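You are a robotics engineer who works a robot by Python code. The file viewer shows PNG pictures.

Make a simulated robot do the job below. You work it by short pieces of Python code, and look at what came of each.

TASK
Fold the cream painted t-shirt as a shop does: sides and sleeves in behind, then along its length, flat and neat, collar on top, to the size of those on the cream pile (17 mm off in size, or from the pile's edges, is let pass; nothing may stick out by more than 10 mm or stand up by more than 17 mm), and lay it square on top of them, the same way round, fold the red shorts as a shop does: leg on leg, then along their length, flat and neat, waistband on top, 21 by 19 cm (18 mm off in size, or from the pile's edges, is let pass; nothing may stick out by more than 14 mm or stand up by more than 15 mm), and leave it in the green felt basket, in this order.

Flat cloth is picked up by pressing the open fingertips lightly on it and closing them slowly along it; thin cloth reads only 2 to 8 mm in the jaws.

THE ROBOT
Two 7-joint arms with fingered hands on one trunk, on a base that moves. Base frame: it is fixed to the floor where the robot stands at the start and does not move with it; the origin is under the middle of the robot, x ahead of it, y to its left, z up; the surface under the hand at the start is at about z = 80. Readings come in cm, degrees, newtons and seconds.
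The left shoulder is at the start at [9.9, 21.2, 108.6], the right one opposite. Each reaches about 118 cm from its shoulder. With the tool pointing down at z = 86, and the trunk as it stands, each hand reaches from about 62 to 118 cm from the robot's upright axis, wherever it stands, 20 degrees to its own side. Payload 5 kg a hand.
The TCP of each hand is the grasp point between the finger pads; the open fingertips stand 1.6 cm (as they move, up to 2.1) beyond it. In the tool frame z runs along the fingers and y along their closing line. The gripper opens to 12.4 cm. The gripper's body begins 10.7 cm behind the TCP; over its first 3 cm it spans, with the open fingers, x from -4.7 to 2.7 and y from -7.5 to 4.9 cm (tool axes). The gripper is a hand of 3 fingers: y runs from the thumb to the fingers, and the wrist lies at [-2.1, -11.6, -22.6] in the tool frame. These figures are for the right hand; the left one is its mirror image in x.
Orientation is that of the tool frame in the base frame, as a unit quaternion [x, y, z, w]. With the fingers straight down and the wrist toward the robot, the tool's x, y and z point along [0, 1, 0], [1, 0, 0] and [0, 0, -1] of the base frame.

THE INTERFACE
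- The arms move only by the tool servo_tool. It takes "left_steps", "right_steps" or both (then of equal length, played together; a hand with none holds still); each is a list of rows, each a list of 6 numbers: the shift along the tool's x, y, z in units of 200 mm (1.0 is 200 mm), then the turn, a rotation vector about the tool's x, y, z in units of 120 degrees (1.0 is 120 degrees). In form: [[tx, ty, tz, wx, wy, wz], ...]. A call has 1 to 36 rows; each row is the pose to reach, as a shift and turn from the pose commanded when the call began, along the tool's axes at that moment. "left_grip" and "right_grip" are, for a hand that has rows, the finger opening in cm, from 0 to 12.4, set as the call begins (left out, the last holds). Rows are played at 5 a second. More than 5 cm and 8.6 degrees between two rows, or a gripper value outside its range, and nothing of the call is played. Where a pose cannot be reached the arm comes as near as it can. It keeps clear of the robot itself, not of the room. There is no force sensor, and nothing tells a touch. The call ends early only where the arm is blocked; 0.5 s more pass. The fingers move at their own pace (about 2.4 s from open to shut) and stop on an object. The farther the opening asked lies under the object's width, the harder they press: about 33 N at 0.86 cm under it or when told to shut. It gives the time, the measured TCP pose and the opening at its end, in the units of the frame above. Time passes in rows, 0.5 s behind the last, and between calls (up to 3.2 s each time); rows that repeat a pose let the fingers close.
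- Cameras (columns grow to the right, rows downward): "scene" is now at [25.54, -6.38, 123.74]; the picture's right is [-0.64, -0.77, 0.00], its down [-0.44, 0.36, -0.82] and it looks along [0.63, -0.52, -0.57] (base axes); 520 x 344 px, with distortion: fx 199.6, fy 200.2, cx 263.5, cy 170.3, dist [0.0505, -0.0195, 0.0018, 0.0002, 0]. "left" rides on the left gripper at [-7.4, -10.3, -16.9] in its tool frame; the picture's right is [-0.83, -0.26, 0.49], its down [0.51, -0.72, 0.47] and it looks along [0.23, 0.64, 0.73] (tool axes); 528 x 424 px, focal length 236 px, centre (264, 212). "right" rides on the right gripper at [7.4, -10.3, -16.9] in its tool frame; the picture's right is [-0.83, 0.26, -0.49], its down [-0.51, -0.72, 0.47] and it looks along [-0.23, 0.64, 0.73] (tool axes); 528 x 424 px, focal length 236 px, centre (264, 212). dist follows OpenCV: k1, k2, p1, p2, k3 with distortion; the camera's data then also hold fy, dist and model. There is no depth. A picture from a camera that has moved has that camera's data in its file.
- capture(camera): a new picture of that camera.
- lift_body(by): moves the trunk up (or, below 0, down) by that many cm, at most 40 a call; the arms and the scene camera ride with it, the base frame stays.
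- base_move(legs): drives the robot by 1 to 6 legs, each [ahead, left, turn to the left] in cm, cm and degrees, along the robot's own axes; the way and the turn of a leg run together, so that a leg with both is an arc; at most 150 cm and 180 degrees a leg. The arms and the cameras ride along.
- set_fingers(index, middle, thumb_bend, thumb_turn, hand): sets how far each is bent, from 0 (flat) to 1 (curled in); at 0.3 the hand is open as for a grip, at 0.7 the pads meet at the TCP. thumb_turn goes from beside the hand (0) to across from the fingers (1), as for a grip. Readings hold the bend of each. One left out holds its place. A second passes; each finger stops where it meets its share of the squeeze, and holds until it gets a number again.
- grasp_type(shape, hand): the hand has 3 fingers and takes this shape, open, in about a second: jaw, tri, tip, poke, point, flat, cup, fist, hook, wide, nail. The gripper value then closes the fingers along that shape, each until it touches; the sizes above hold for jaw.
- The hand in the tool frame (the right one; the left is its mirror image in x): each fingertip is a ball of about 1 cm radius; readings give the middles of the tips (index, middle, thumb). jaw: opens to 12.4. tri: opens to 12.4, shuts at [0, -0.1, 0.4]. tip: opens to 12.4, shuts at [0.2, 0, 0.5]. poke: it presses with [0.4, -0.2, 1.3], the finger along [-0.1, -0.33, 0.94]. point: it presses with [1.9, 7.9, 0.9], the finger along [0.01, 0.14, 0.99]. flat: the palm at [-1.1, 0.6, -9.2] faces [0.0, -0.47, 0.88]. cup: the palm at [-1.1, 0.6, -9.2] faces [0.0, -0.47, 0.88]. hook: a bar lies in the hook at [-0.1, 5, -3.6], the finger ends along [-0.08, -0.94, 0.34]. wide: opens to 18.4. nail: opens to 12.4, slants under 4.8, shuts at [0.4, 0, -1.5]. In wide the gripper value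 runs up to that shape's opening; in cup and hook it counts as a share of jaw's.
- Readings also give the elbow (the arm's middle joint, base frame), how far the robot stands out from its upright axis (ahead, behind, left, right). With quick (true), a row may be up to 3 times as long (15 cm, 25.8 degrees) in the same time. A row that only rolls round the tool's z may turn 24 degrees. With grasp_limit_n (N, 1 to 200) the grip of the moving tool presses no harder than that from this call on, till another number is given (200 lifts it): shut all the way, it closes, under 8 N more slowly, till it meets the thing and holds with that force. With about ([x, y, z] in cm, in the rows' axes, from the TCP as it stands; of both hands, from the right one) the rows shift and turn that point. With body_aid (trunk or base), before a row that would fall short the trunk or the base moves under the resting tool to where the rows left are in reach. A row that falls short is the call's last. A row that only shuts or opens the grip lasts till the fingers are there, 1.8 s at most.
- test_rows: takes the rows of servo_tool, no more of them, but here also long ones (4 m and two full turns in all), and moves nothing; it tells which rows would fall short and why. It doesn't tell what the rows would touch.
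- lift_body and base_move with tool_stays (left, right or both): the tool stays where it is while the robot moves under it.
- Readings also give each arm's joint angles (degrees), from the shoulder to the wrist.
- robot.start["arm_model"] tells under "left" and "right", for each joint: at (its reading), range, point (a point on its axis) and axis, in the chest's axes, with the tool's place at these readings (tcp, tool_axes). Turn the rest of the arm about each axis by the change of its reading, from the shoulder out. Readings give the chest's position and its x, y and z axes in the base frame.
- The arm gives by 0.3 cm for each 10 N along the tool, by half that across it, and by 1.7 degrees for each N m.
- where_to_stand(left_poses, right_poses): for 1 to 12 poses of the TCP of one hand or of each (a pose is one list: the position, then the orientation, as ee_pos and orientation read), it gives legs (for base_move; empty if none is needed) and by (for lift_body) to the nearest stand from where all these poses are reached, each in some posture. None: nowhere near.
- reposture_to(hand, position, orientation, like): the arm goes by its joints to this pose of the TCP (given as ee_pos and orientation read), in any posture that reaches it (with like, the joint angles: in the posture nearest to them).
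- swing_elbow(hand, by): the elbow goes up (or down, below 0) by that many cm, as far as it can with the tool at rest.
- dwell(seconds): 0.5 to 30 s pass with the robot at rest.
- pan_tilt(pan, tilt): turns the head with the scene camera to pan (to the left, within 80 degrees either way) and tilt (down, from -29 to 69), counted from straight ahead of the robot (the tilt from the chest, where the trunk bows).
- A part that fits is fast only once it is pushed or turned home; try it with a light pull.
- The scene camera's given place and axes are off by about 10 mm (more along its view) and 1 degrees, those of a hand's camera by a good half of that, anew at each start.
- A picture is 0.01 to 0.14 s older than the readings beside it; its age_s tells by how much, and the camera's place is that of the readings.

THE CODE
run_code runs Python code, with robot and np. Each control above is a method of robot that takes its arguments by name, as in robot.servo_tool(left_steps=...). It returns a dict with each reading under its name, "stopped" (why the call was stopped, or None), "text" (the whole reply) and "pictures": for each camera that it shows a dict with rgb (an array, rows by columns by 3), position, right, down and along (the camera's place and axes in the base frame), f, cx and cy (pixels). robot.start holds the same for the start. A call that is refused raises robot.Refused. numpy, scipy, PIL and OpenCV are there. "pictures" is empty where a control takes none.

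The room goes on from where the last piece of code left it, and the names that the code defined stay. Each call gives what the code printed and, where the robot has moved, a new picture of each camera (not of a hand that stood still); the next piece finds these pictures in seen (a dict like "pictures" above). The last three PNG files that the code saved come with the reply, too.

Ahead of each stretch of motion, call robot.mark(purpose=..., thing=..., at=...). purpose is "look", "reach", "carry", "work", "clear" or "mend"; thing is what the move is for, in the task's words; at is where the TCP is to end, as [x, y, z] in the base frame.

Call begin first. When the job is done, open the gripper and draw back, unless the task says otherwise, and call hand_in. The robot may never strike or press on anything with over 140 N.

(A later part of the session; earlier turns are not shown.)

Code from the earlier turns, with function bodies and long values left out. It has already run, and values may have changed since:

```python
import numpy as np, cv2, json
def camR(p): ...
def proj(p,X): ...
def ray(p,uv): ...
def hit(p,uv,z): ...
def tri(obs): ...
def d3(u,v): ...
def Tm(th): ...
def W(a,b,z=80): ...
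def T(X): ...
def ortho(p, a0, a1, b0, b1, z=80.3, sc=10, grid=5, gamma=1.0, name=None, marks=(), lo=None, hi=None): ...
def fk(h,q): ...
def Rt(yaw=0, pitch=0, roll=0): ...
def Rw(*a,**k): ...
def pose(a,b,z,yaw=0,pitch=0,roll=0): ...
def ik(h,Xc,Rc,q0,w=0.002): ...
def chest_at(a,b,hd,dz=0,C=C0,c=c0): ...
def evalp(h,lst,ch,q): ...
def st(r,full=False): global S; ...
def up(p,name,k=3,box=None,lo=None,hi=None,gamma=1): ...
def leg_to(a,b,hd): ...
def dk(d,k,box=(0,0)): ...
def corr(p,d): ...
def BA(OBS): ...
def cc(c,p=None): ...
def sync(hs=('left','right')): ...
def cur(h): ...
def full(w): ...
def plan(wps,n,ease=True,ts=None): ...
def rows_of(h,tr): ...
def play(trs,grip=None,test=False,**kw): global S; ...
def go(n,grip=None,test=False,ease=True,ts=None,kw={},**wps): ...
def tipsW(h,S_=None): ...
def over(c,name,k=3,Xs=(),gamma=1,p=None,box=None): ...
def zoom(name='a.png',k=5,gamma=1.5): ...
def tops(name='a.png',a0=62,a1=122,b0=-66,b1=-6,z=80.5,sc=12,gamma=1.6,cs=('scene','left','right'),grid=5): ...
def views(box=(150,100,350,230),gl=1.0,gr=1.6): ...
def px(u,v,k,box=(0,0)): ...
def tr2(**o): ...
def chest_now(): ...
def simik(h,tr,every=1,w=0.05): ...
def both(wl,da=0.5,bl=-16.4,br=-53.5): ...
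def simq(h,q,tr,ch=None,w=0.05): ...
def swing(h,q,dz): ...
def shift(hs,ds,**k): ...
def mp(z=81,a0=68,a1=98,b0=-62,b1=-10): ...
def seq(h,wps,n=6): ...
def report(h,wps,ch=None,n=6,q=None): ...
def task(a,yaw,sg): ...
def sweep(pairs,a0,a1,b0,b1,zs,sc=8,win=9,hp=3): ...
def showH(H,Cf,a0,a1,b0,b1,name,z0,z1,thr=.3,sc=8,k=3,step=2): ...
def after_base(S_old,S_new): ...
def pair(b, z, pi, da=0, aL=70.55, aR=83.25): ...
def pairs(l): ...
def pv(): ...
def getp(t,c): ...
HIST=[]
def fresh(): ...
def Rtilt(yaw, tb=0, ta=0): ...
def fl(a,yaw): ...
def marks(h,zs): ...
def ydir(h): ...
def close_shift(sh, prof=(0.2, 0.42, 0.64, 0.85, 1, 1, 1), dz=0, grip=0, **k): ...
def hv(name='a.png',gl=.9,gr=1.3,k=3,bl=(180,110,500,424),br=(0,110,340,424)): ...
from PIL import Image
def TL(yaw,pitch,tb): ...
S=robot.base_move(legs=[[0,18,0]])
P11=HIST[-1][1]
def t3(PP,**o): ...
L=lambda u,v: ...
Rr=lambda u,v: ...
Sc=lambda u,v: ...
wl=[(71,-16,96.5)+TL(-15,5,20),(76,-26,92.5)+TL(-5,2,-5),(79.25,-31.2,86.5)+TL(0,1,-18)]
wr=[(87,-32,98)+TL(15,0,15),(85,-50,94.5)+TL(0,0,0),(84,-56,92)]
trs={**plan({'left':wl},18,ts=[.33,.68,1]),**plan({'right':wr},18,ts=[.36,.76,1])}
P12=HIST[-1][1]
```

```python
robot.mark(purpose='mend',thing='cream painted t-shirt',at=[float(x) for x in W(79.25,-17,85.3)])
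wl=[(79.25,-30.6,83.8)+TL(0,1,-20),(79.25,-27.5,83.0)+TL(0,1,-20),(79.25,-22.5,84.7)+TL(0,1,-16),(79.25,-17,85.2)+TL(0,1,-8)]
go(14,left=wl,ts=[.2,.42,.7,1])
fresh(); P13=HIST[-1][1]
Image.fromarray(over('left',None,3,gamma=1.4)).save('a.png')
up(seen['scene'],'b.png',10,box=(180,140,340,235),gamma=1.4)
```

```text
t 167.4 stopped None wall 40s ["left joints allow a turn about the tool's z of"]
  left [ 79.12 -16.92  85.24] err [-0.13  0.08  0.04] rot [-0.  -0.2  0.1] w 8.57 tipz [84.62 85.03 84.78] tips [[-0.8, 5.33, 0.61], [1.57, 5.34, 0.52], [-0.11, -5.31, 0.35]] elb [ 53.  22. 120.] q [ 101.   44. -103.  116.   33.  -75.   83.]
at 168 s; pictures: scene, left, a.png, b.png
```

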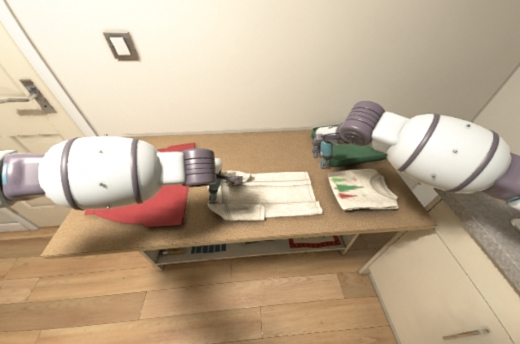

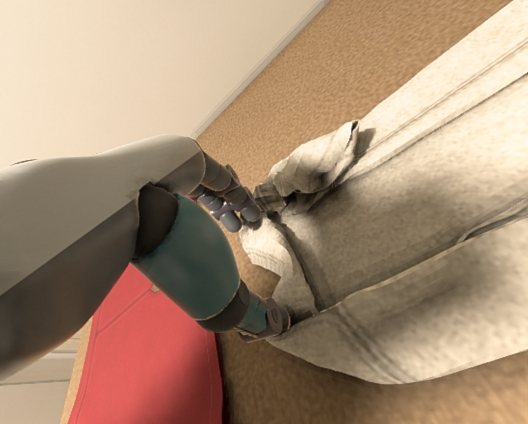

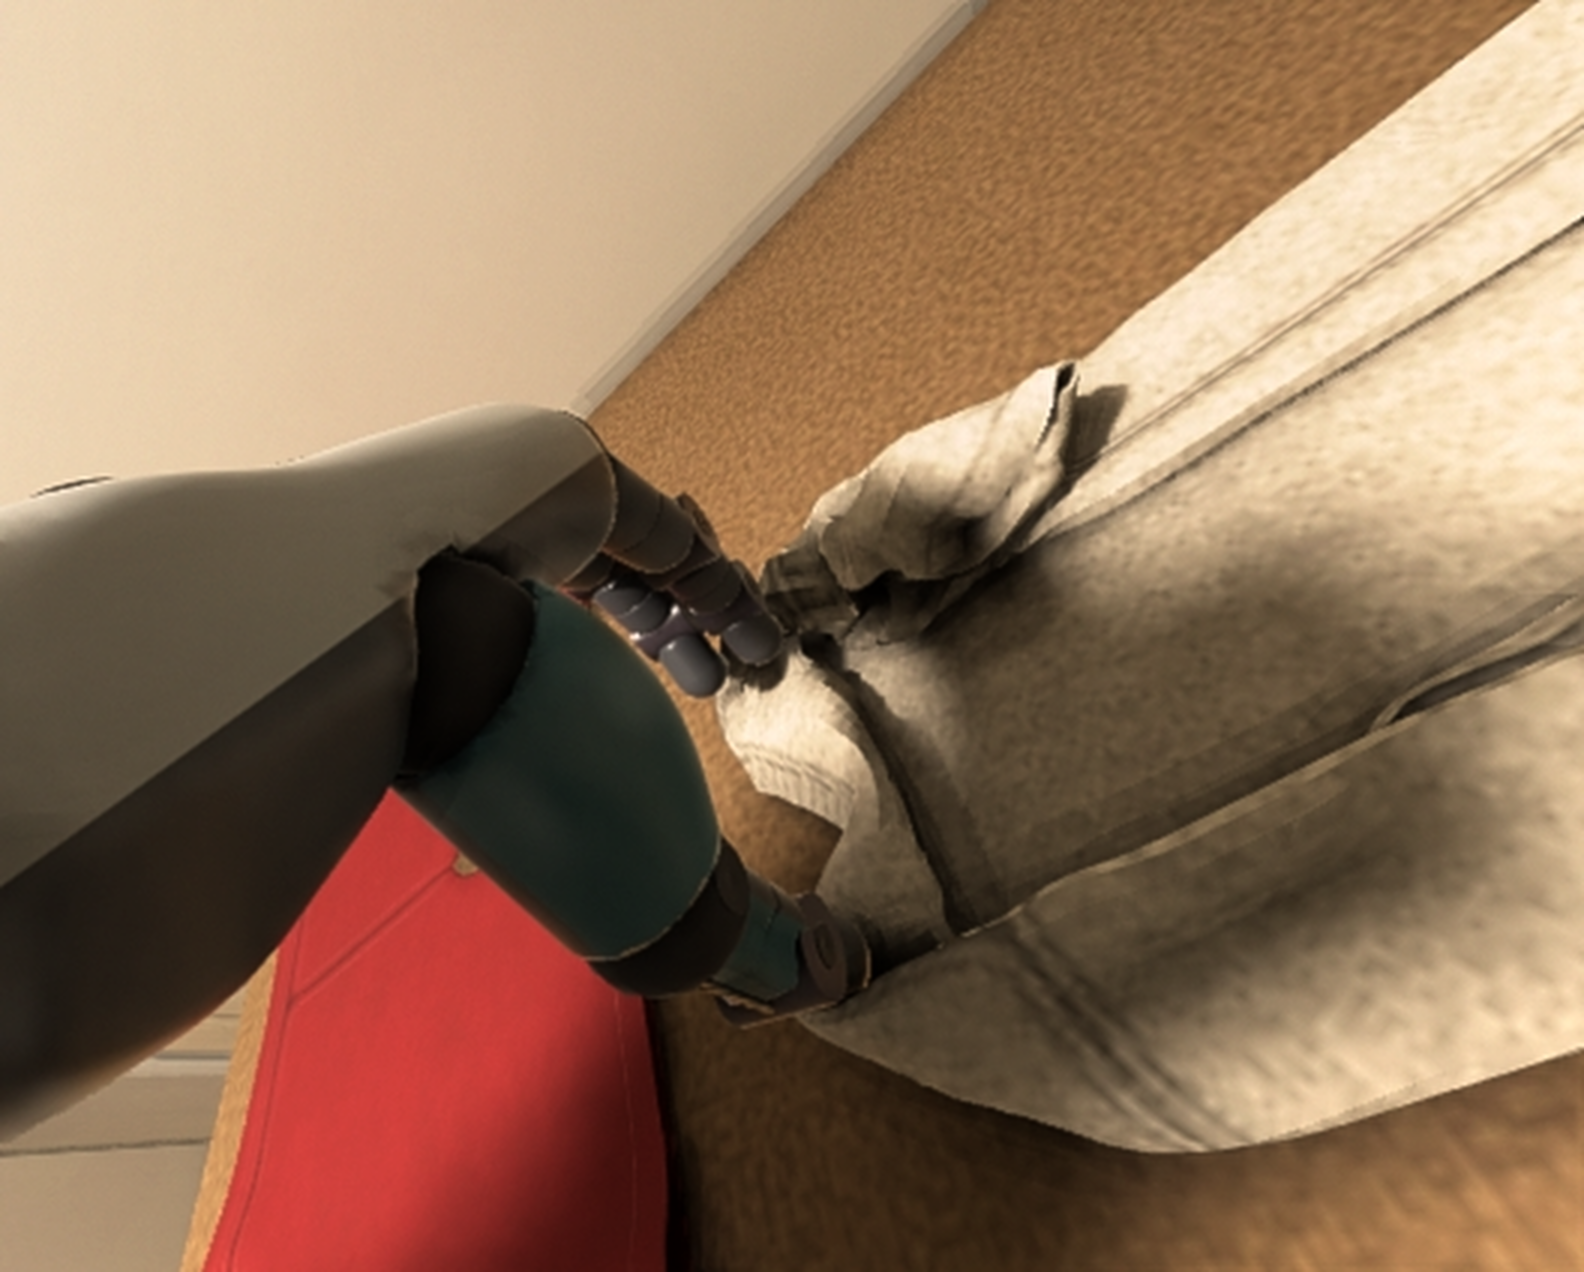

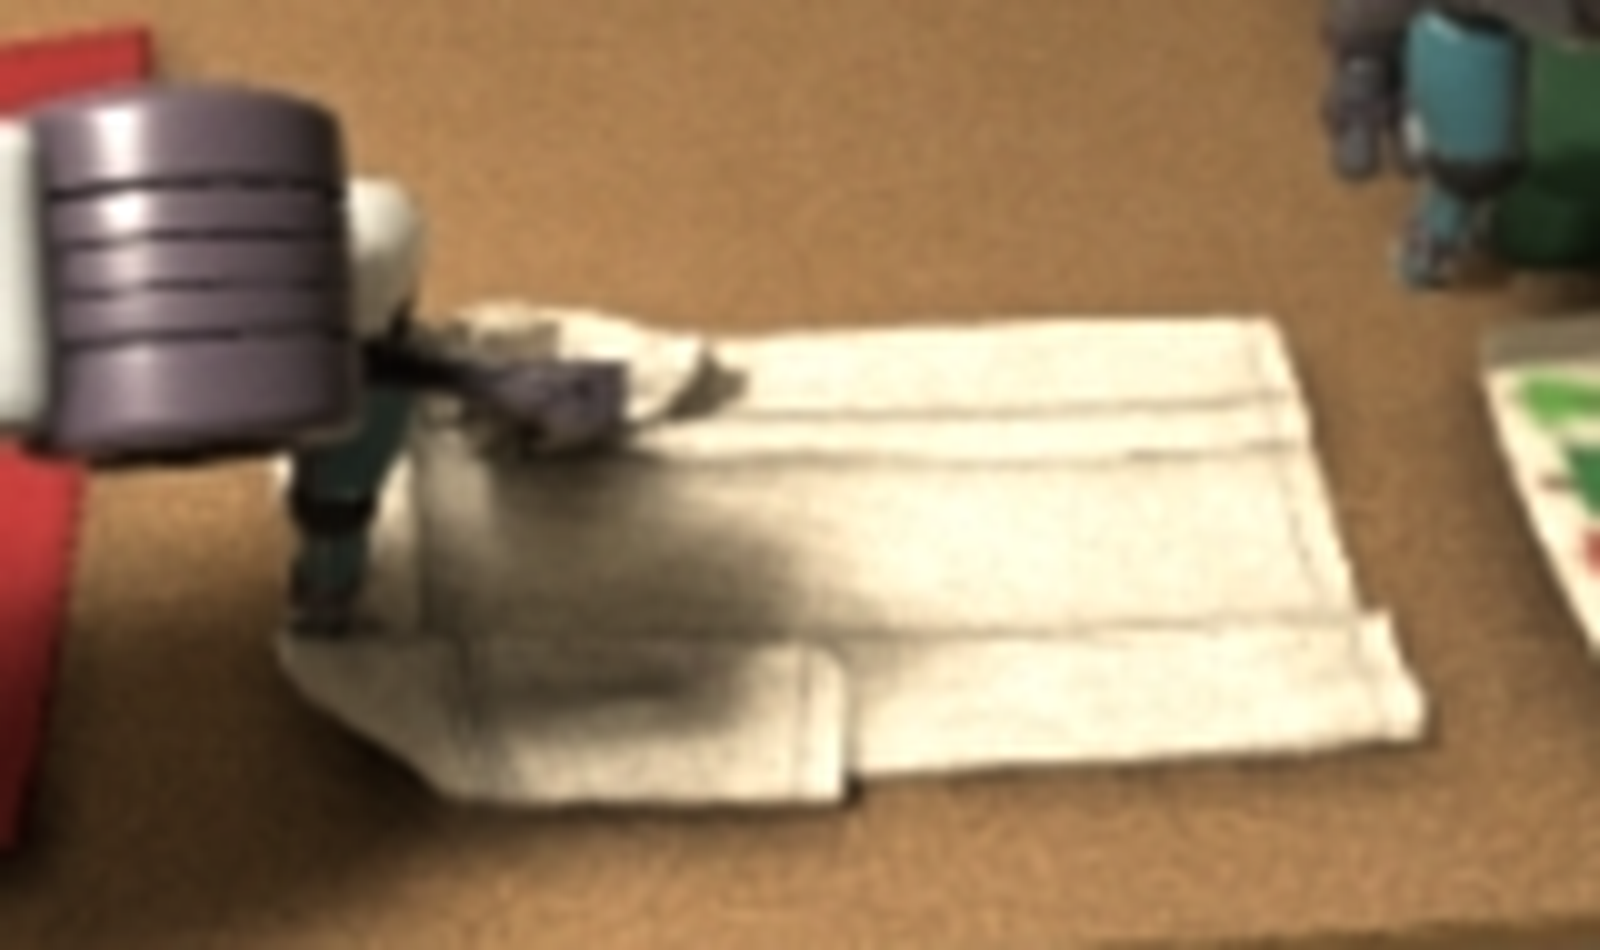

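```python
robot.mark(purpose='clear',thing='cream painted t-shirt',at=[float(x) for x in W(80,-8,95)])
go(8,left=[(79.25,-12.5,86.2)+TL(0,1,-4),(80,-8,95,-10,1,0)],ts=[.4,1],grip=4.5)
fresh(); P14=HIST[-1][1]
Image.fromarray(over('left',None,4,gamma=1.5,box=(180,130,528,424))).save('a.png')
ortho(cc('left'),62,96,-44,-6,z=81.3,sc=36,grid=2,gamma=1.5,name='b.png')
ortho(cc('scene'),60,96,-62,-4,z=81.3,sc=24,grid=2,gamma=1.6,name='c.png');
```

```text
t 169.5 stopped None wall 23s ["left joints allow a turn about the tool's z of"]
  left [80.09 -7.9  95.2 ] err [0.09 0.1  0.2 ] rot [ 0.2 -0.2 -0.1] w 4.56 tipz [94.76 94.7  94.82] tips [[-0.83, 3.25, 0.49], [1.53, 3.26, 0.54], [-0.02, -3.39, 0.33]] elb [ 43.  32. 126.] q [ 109.   61. -100.  119.   49.  -57.   62.]
at 170 s; pictures: scene, left, a.png, b.png, c.png
```

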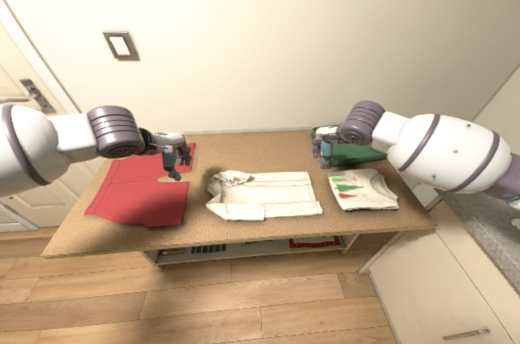

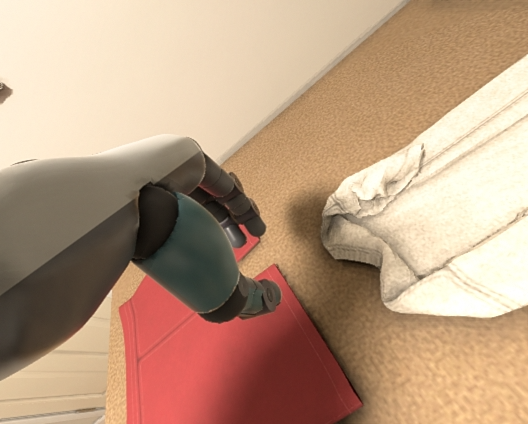

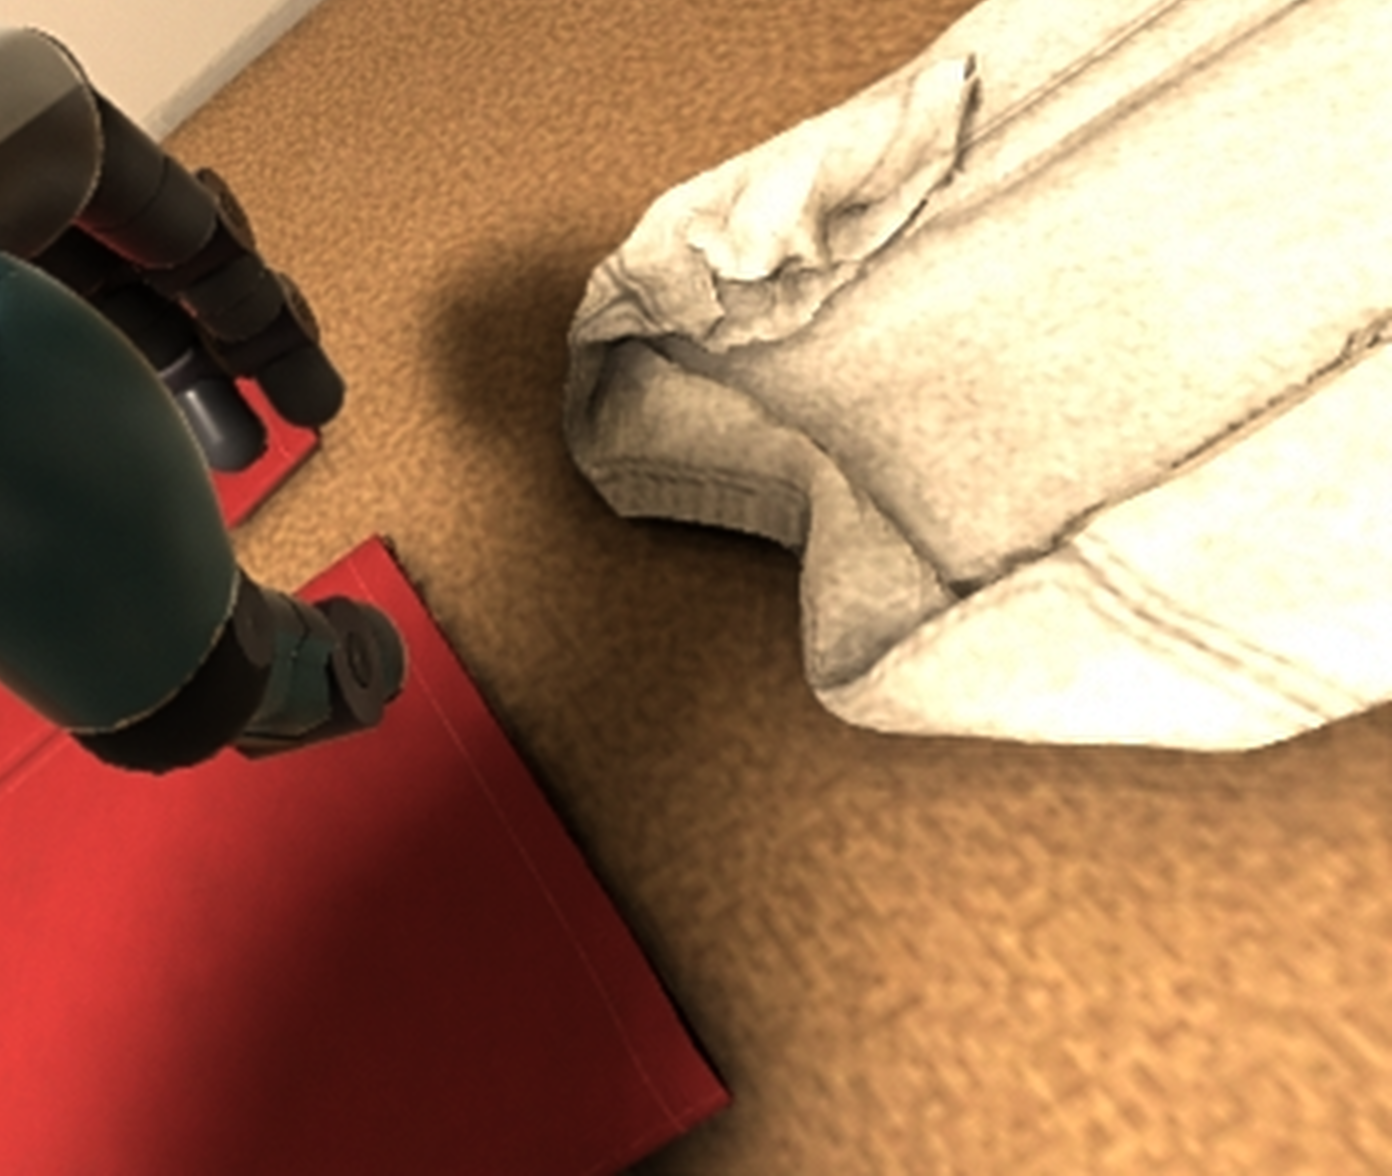

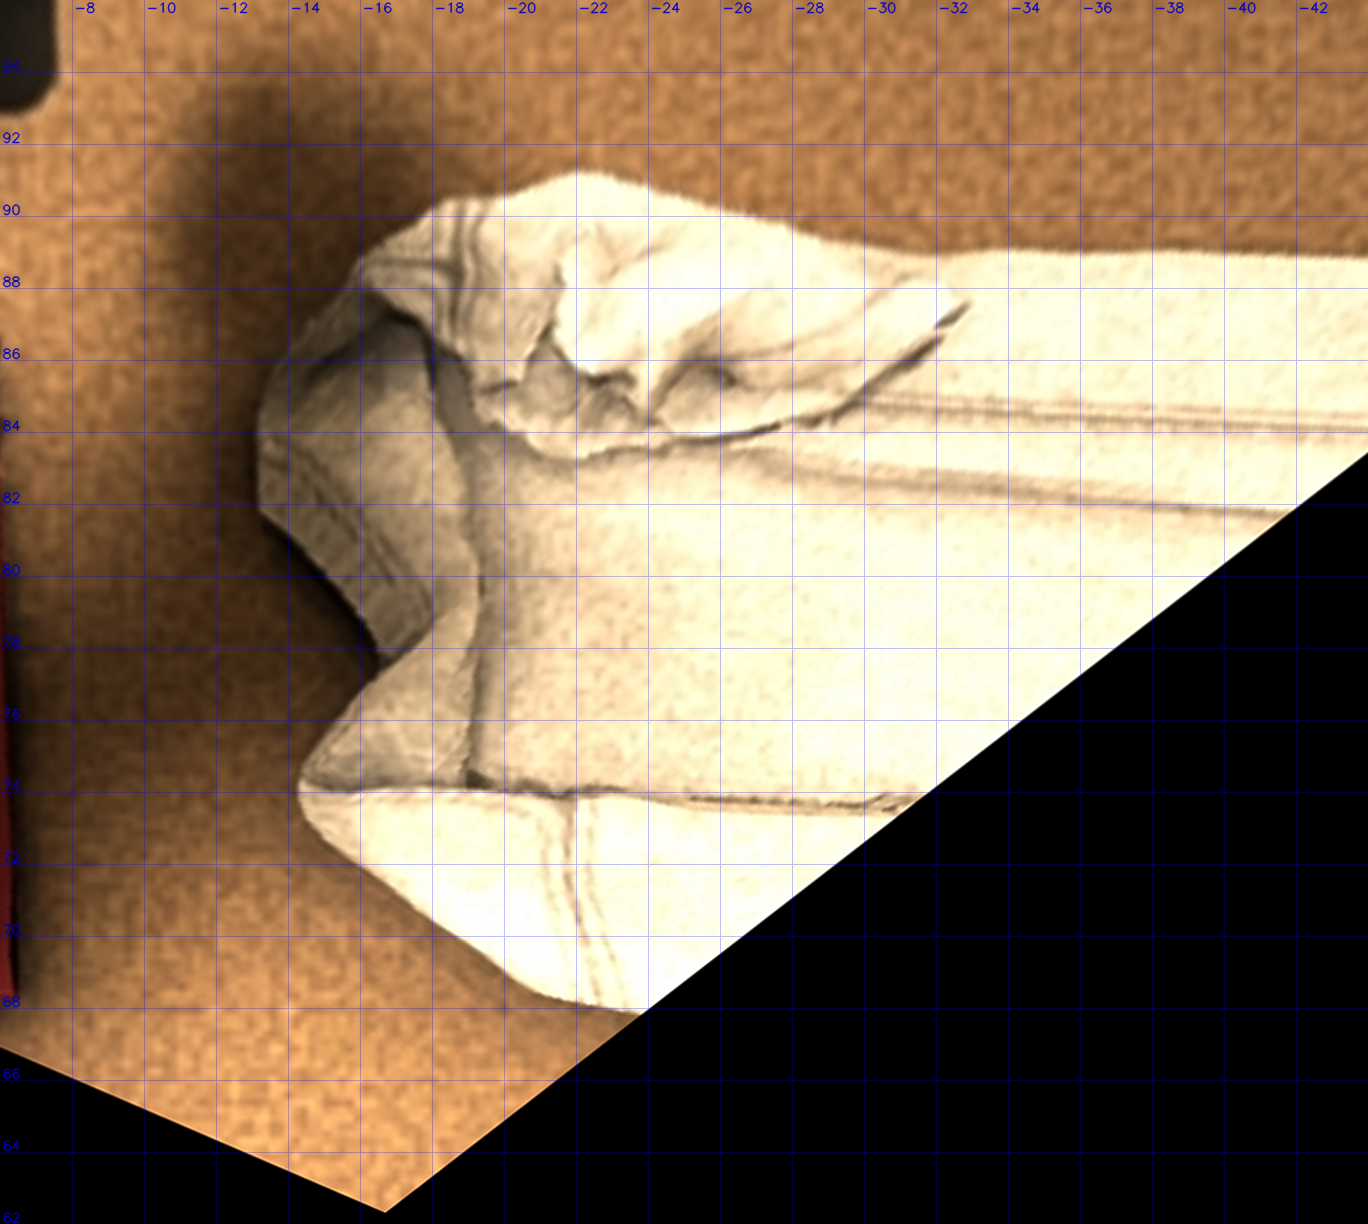

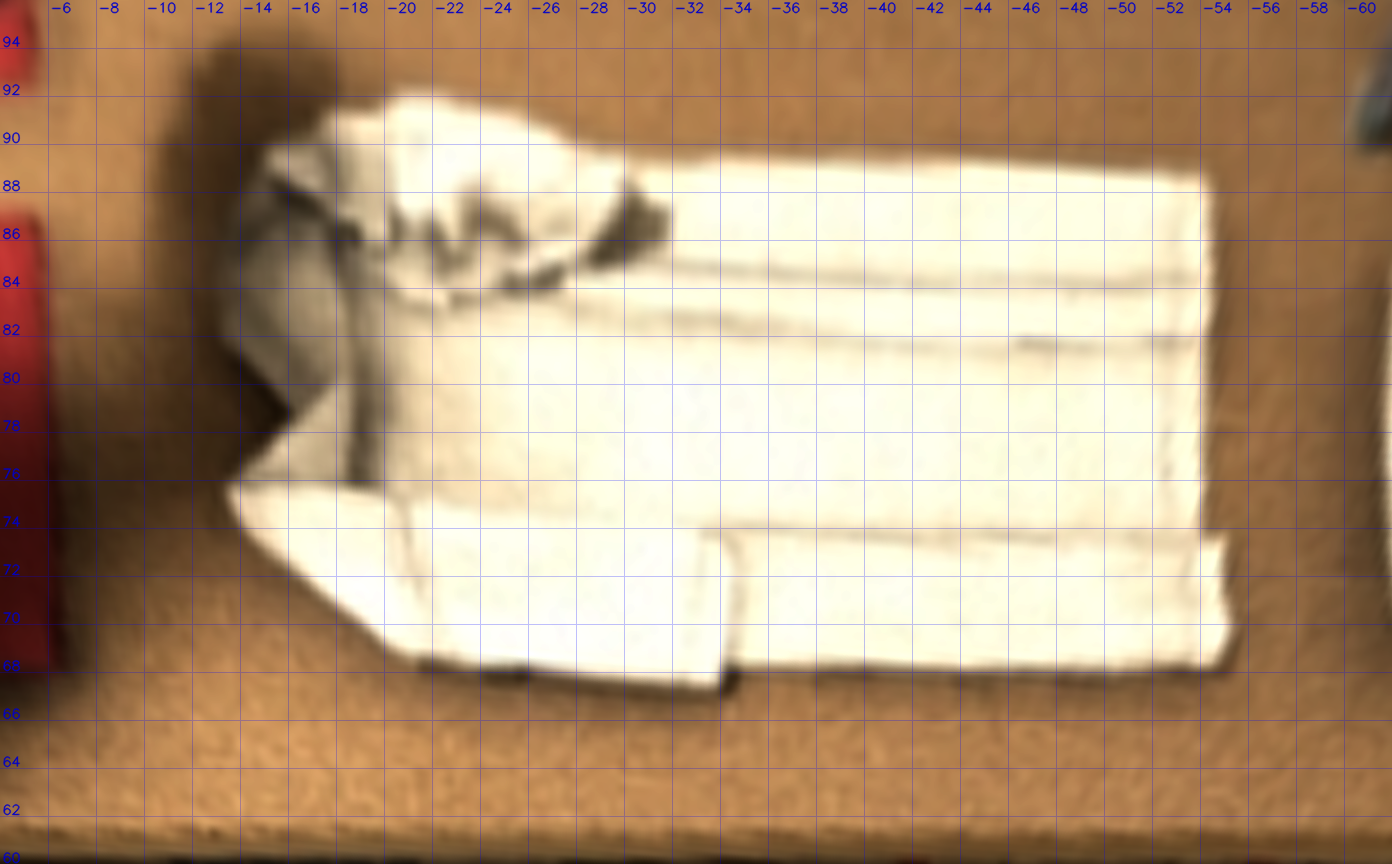

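```python
fresh(); P15=HIST[-1][1]
zs=np.arange(80.0,87,0.15)
H,Cf=sweep([cc('left',P13['left']),cc('left',P15['left'])],64,94,-40,-10,zs,sc=8,win=7,hp=3)
showH(H,Cf,64,94,-40,-10,'a.png',80,86,k=5,step=2,thr=.4)
Image.fromarray(np.hstack([over('left',None,8,gamma=2,p=P13['left'],box=(270,95,390,215)),over('left',None,8,gamma=2.5,p=P15['left'],box=(330,115,450,235))])).save('b.png')
Image.fromarray(np.hstack([over('right',None,8,gamma=1.5,p=P15['right'],box=(0,100,120,220)),over('scene',None,16,gamma=2,p=P15['scene'],box=(215,165,275,225))])).save('c.png')
```

```text
at 170 s; pictures: a.png, b.png, c.png
```

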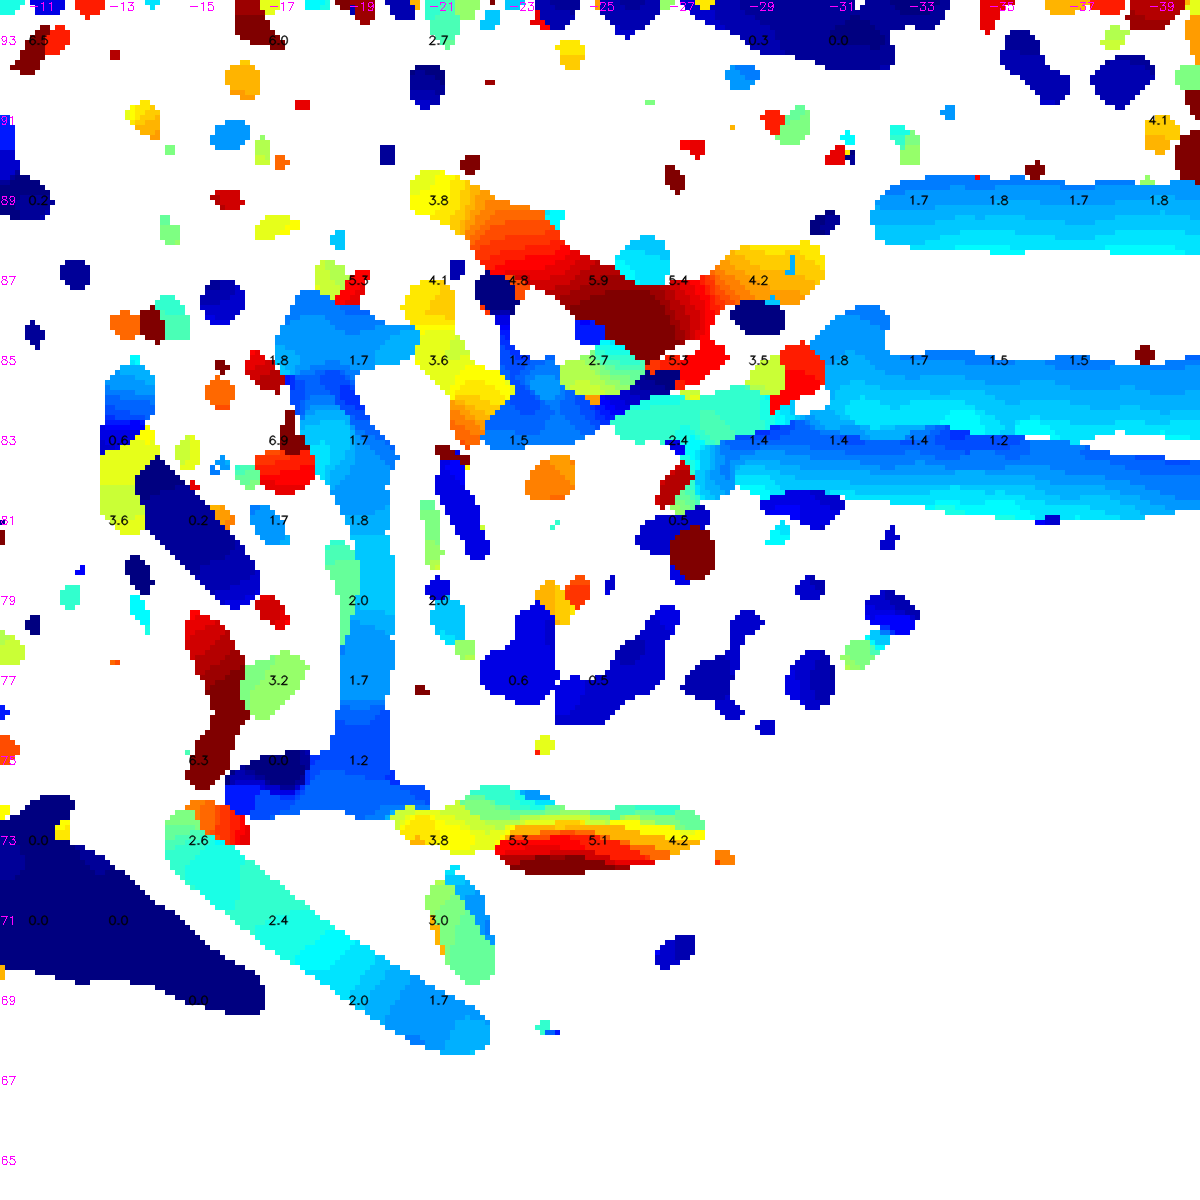

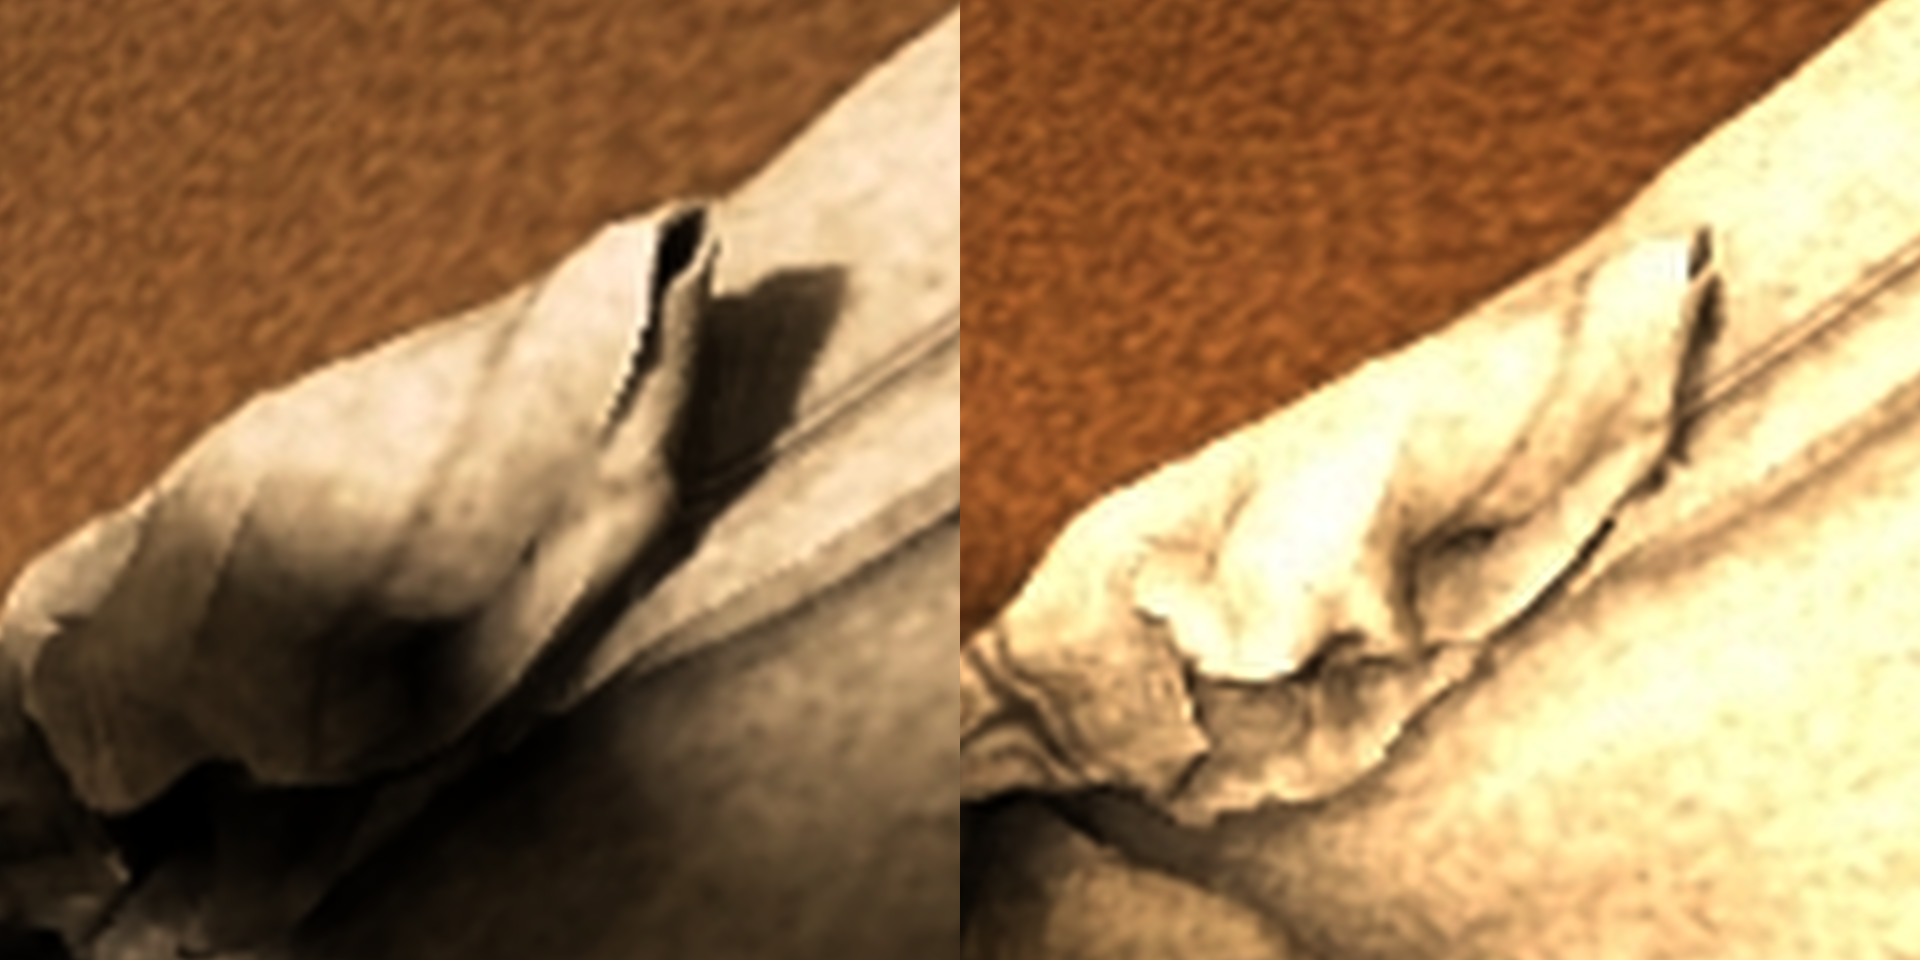

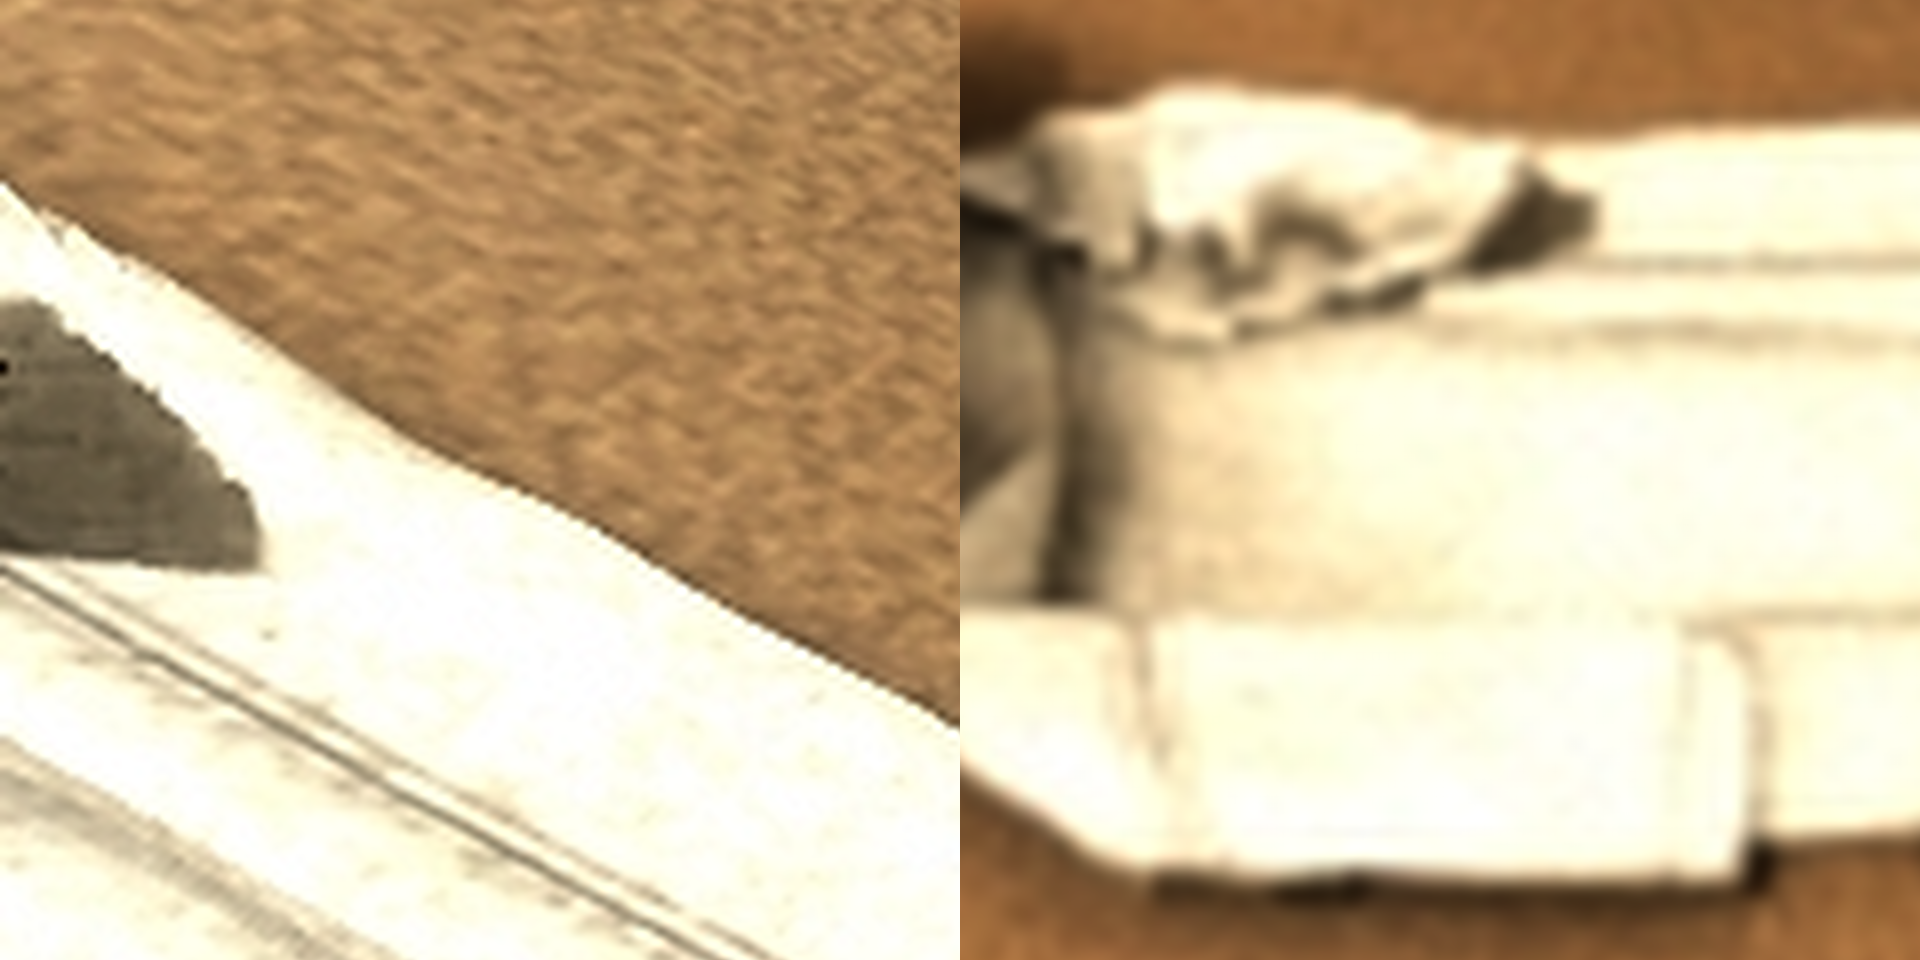

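```python
def tp(*o):
    X,r=tri([(cc(c,PP[c]),uv) for PP,c,uv in o]); return T(X).round(2).tolist(),[np.round(x,1).tolist() for x in r]
print('far tip',tp((P13,'left',px(705,205,8,(270,95))),(P15,'left',px(748,228,8,(330,115))),(P15,'scene',px(565,160,16,(215,165)))))
print('far stitch top',tp((P13,'left',px(530,290,8,(270,95))),(P15,'left',px(625,268,8,(330,115)))))
print('near tip',tp((P12,'left',px(720,805,2,(30,0))),(P15,'scene',px(780,880,16,(215,165)))))
print('near tip',tp((P12,'left',px(720,805,2,(30,0))),(P11,'left',L(1332,885))))
print('near cuff inner',tp((P12,'left',px(648,640,2,(30,0))),(P11,'left',L(1165,625))))
C0,c0_=chest_now(); print(c0_)
for back in (0,8,12):
  ch=(C0,c0_+np.array([-back,0,0])); print('back',back)
  report('left',[(72,-25,92,0,5,0),(68.5,-32.5,82.5,0,9,0),(62,-28,86,-25,0,0),(53,-21,84,-55,-10,0),(66,-21,93,-45,-10,0),(85,-21,83,-30,-35,0)],ch=ch)
  report('right',[(87,-35,92,10,0,0),(87,-28,84,10,0,0),(96,-25,87,35,0,0),(104,-21,84,55,0,0),(80,-45,92,20,0,0),(68,-55,82,0,0,0),(75,-54,83,0,-30,0)],ch=ch)
```

```text
far tip ([84.81, -30.37, 85.46], [[-2.7, 2.0], [0.8, -0.4], [0.4, -0.0]])
far stitch top ([85.66, -28.86, 85.36], [[-0.0, -0.5], [0.0, 0.3]])
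near tip ([67.36, -34.01, 81.26], [[-0.8, -0.4], [0.1, 0.1]])
near tip ([67.33, -33.96, 81.09], [[-0.1, -0.1], [0.0, 0.0]])
near cuff inner ([72.17, -34.96, 82.38], [[0.4, 0.4], [-0.2, -0.2]])
[ 15.18822647 -29.91484375 129.4       ]
back 0
left (72, -25, 92, 0, 5, 0) [101.  42. -99. 129.  30. -83.  94.] err 0.1 marg 15 elb [ 54.  21. 120.] wr [ 59. -23. 113.]
left (68.5, -32.5, 82.5, 0, 9, 0) [  92.   31. -105.  124.   15.  -89.  103.] err 0.0 marg 20 elb [ 57.  13. 112.] wr [ 54. -30. 103.]
left (62, -28, 86, -25, 0, 0) [ 100.   43. -109.  134.   26.  -68.   82.] err 0.1 marg 10 elb [ 53.  22. 120.] wr [ 52. -21. 109.]
left (53, -21, 84, -55, -10, 0) [ 109.   52. -121.  139.   41.  -50.   47.] err 0.1 marg 5 elb [ 48.  27. 125.] wr [ 50. -14. 108.]
left (66, -21, 93, -45, -10, 0) [ 120.   50. -115.  128.   63.  -50.   42.] err 0.0 marg 16 elb [ 50.  26. 131.] wr [ 62. -14. 117.]
left (85, -21, 83, -30, -35, 0) [ 111.   26. -113.   79.   92.  -64.   23.] err 0.2 marg 34 elb [ 61.   9. 126.] wr [ 89. -21. 108.]
right (87, -35, 92, 10, 0, 0) [ 83.  36. -68. 105.  38. -76.  54.] err 0.0 marg 39 elb [ 53. -77. 109.] wr [ 76. -39. 115.]
right (87, -28, 84, 10, 0, 0) [ 79.  28. -72.  98.  30. -73.  58.] err 0.0 marg 42 elb [ 54. -71. 105.] wr [ 76. -32. 107.]
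right (96, -25, 87, 35, 0, 0) [ 87.  23. -72.  80.  52. -57.  22.] err 0.1 marg 46 elb [ 58. -67. 110.] wr [ 88. -33. 110.]
right (104, -21, 84, 55, 0, 0) [ 89.   9. -68.  48.  75. -52. -24.] err 0.2 marg 32 elb [ 61. -55. 111.] wr [ 99. -32. 107.]
right (80, -45, 92, 20, 0, 0) [ 76.  52. -63. 116.  45. -68.  41.] err 0.1 marg 28 elb [ 44. -87. 111.] wr [ 70. -51. 115.]
right (68, -55, 82, 0, 0, 0) [ 59.  66. -64. 129.  25. -67.  68.] err 0.1 marg 15 elb [ 32. -93. 111.] wr [ 57. -57. 105.]
right (75, -54, 83, 0, -30, 0) [ 74.  51. -63. 104.  61. -86.  47.] err 0.1 marg 29 elb [ 44. -86. 109.] wr [ 76. -56. 108.]
back 8
left (72, -25, 92, 0, 5, 0) [103.  40. -98. 118.  34. -76.  88.] err 0.1 marg 26 elb [ 47.  19. 121.] wr [ 59. -23. 113.]
left (68.5, -32.5, 82.5, 0, 9, 0) [  94.   30. -103.  115.   19.  -81.   98.] err 0.0 marg 29 elb [ 50.  12. 114.] wr [ 54. -30. 103.]
left (62, -28, 86, -25, 0, 0) [ 102.   42. -107.  124.   33.  -61.   75.] err 0.1 marg 20 elb [ 46.  21. 121.] wr [ 52. -21. 109.]
left (53, -21, 84, -55, -10, 0) [ 111.   50. -119.  129.   52.  -45.   38.] err 0.1 marg 15 elb [ 42.  26. 126.] wr [ 50. -14. 108.]
left (66, -21, 93, -45, -10, 0) [ 120.   46. -113.  116.   71.  -48.   32.] err 0.0 marg 28 elb [ 44.  24. 131.] wr [ 62. -14. 117.]
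left (85, -21, 83, -30, -35, 0) [ 108.   19. -110.   60.   97.  -67.   11.] err 0.2 marg 37 elb [ 55.   3. 124.] wr [ 89. -21. 108.]
right (87, -35, 92, 10, 0, 0) [ 86.  31. -68.  92.  41. -71.  47.] err 0.0 marg 44 elb [ 48. -73. 111.] wr [ 76. -39. 115.]
right (87, -28, 84, 10, 0, 0) [ 82.  24. -72.  85.  34. -67.  51.] err 0.0 marg 47 elb [ 49. -67. 107.] wr [ 76. -32. 107.]
right (96, -25, 87, 35, 0, 0) [ 89.  16. -70.  62.  58. -54.   9.] err 0.2 marg 39 elb [ 53. -61. 111.] wr [ 88. -33. 110.]
right (104, -21, 84, 55, 0, 0) [ 95.  -6. -59.  13.  81. -50. -48.] err 2.0 marg 11 elb [ 55. -43. 116.] wr [ 97. -32. 107.]
right (80, -45, 92, 20, 0, 0) [ 77.  45. -59. 104.  48. -67.  33.] err 0.1 marg 40 elb [ 39. -83. 109.] wr [ 70. -51. 115.]
right (68, -55, 82, 0, 0, 0) [ 60.  59. -58. 118.  29. -67.  60.] err 0.1 marg 26 elb [ 27. -90. 108.] wr [ 56. -57. 105.]
right (75, -54, 83, 0, -30, 0) [ 75.  43. -59.  90.  59. -87.  39.] err 0.1 marg 28 elb [ 40. -81. 108.] wr [ 76. -56. 108.]
back 12
left (72, -25, 92, 0, 5, 0) [104.  38. -98. 112.  35. -73.  86.] err 0.1 marg 32 elb [ 44.  18. 122.] wr [ 59. -23. 113.]
left (68.5, -32.5, 82.5, 0, 9, 0) [  95.   29. -102.  110.   21.  -77.   96.] err 0.0 marg 34 elb [ 46.  12. 115.] wr [ 54. -30. 103.]
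left (62, -28, 86, -25, 0, 0) [ 103.   41. -106.  119.   36.  -58.   72.] err 0.1 marg 25 elb [ 43.  20. 121.] wr [ 52. -21. 109.]
left (53, -21, 84, -55, -10, 0) [ 112.   49. -117.  123.   57.  -43.   33.] err 0.1 marg 21 elb [ 39.  25. 126.] wr [ 50. -14. 108.]
left (66, -21, 93, -45, -10, 0) [ 119.   44. -112.  110.   75.  -47.   27.] err 0.0 marg 34 elb [ 41.  22. 131.] wr [ 62. -14. 117.]
left (85, -21, 83, -30, -35, 0) [ 106.   14. -109.   48.   99.  -68.    4.] err 0.3 marg 37 elb [ 52.  -1. 122.] wr [ 89. -21. 108.]
right (87, -35, 92, 10, 0, 0) [ 88.  28. -68.  84.  42. -68.  44.] err 0.0 marg 47 elb [ 45. -71. 111.] wr [ 76. -39. 115.]
right (87, -28, 84, 10, 0, 0) [ 84.  21. -71.  77.  36. -64.  47.] err 0.0 marg 44 elb [ 46. -65. 108.] wr [ 76. -32. 107.]
right (96, -25, 87, 35, 0, 0) [ 91.  11. -68.  50.  61. -52.   1.] err 0.2 marg 34 elb [ 50. -56. 112.] wr [ 88. -33. 110.]
right (104, -21, 84, 55, 0, 0) [ 96.  -8. -56.   9.  80. -47. -51.] err 5.0 marg 7 elb [ 51. -42. 117.] wr [ 93. -32. 107.]
right (80, -45, 92, 20, 0, 0) [103.   2. -59.   2.  76. -74. -27.] err 19.9 marg 0 elb [ 53. -49. 122.] wr [ 96. -52. 114.]
right (68, -55, 82, 0, 0, 0) [ 94.   9. -62.   2.  74. -73. -15.] err 27.9 marg 0 elb [ 51. -55. 115.] wr [ 92. -64. 100.]
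right (75, -54, 83, 0, -30, 0) [ 97.   5. -67.   2.  69. -86.  -5.] err 13.5 marg 0 elb [ 52. -52. 117.] wr [ 94. -57. 104.]
at 170 s; pictures: none, as the robot has not moved
```

```python
robot.mark(purpose='mend',thing='cream painted t-shirt',at=[float(x) for x in W(67.7,-32.3,82.4)])
wl=[(72,-22,93.5,-4,6,0),(67.7,-32.3,86.3,0,11,0)]; wr=[(85.5,-40,93,12,0,0),(85.3,-28.3,89.3,18,0,0)]
report('left',wl+[(65.3,-32.3,82,0,11,0)]); report('right',wr)
go(12,left=wl,right=wr,ts=[.52,1],grip={'left':5.0,'right':4.2})
fresh(); P16=HIST[-1][1]
Image.fromarray(np.hstack([over('left',None,4,marks('left',[82]),gamma=1.3,box=(190,170,420,400)),over('right',None,4,marks('right',[85]),gamma=1.5,box=(110,170,340,400))])).save('a.png')
```

```text
left (72, -22, 93.5, -4, 6, 0) [102.  48. -99. 131.  30. -78.  89.] err 0.1 marg 13 elb [ 51.  24. 122.] wr [ 58. -19. 115.]
left (67.7, -32.3, 86.3, 0, 11, 0) [  93.   31. -103.  128.   15.  -93.  102.] err 0.0 marg 16 elb [ 57.  13. 113.] wr [ 52. -30. 106.]
left (65.3, -32.3, 82, 0, 11, 0) [  89.   31. -106.  127.   10.  -93.  105.] err 0.0 marg 17 elb [ 56.  13. 111.] wr [ 50. -30. 102.]
right (85.5, -40, 93, 12, 0, 0) [ 82.  43. -67. 109.  41. -73.  51.] err 0.0 marg 35 elb [ 50. -81. 111.] wr [ 75. -45. 116.]
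right (85.3, -28.3, 89.3, 18, 0, 0) [ 82.  31. -71. 104.  37. -73.  51.] err 0.0 marg 40 elb [ 54. -73. 108.] wr [ 75. -34. 112.]
t 172.3 stopped None wall 4s ["left joints allow a turn about the tool's z of", "right joints allow a turn about the tool's z of"]
  left [ 67.79 -32.23  86.45] err [0.09 0.07 0.15] rot [0.4 0.2 0.3] w 4.95 tipz [86.62 86.6  85.51] tips [[-0.74, 3.46, 0.47], [1.56, 3.52, 0.51], [0.04, -3.48, 0.31]] elb [ 57.  13. 114.] q [  94.   31. -104.  128.   16.  -92.  103.]
  right [ 85.45 -28.55  89.23] err [ 0.15 -0.25 -0.07] rot [ 0.2 -0.2  0.2] w 4.1 tipz [88.72 88.81 88.95] tips [[0.87, 3.0, 0.5], [-1.52, 3.03, 0.42], [0.01, -3.1, 0.29]] elb [ 55. -73. 108.] q [ 82.  31. -71. 103.  37. -73.  51.]
at 172 s; pictures: scene, right, left, a.png
```

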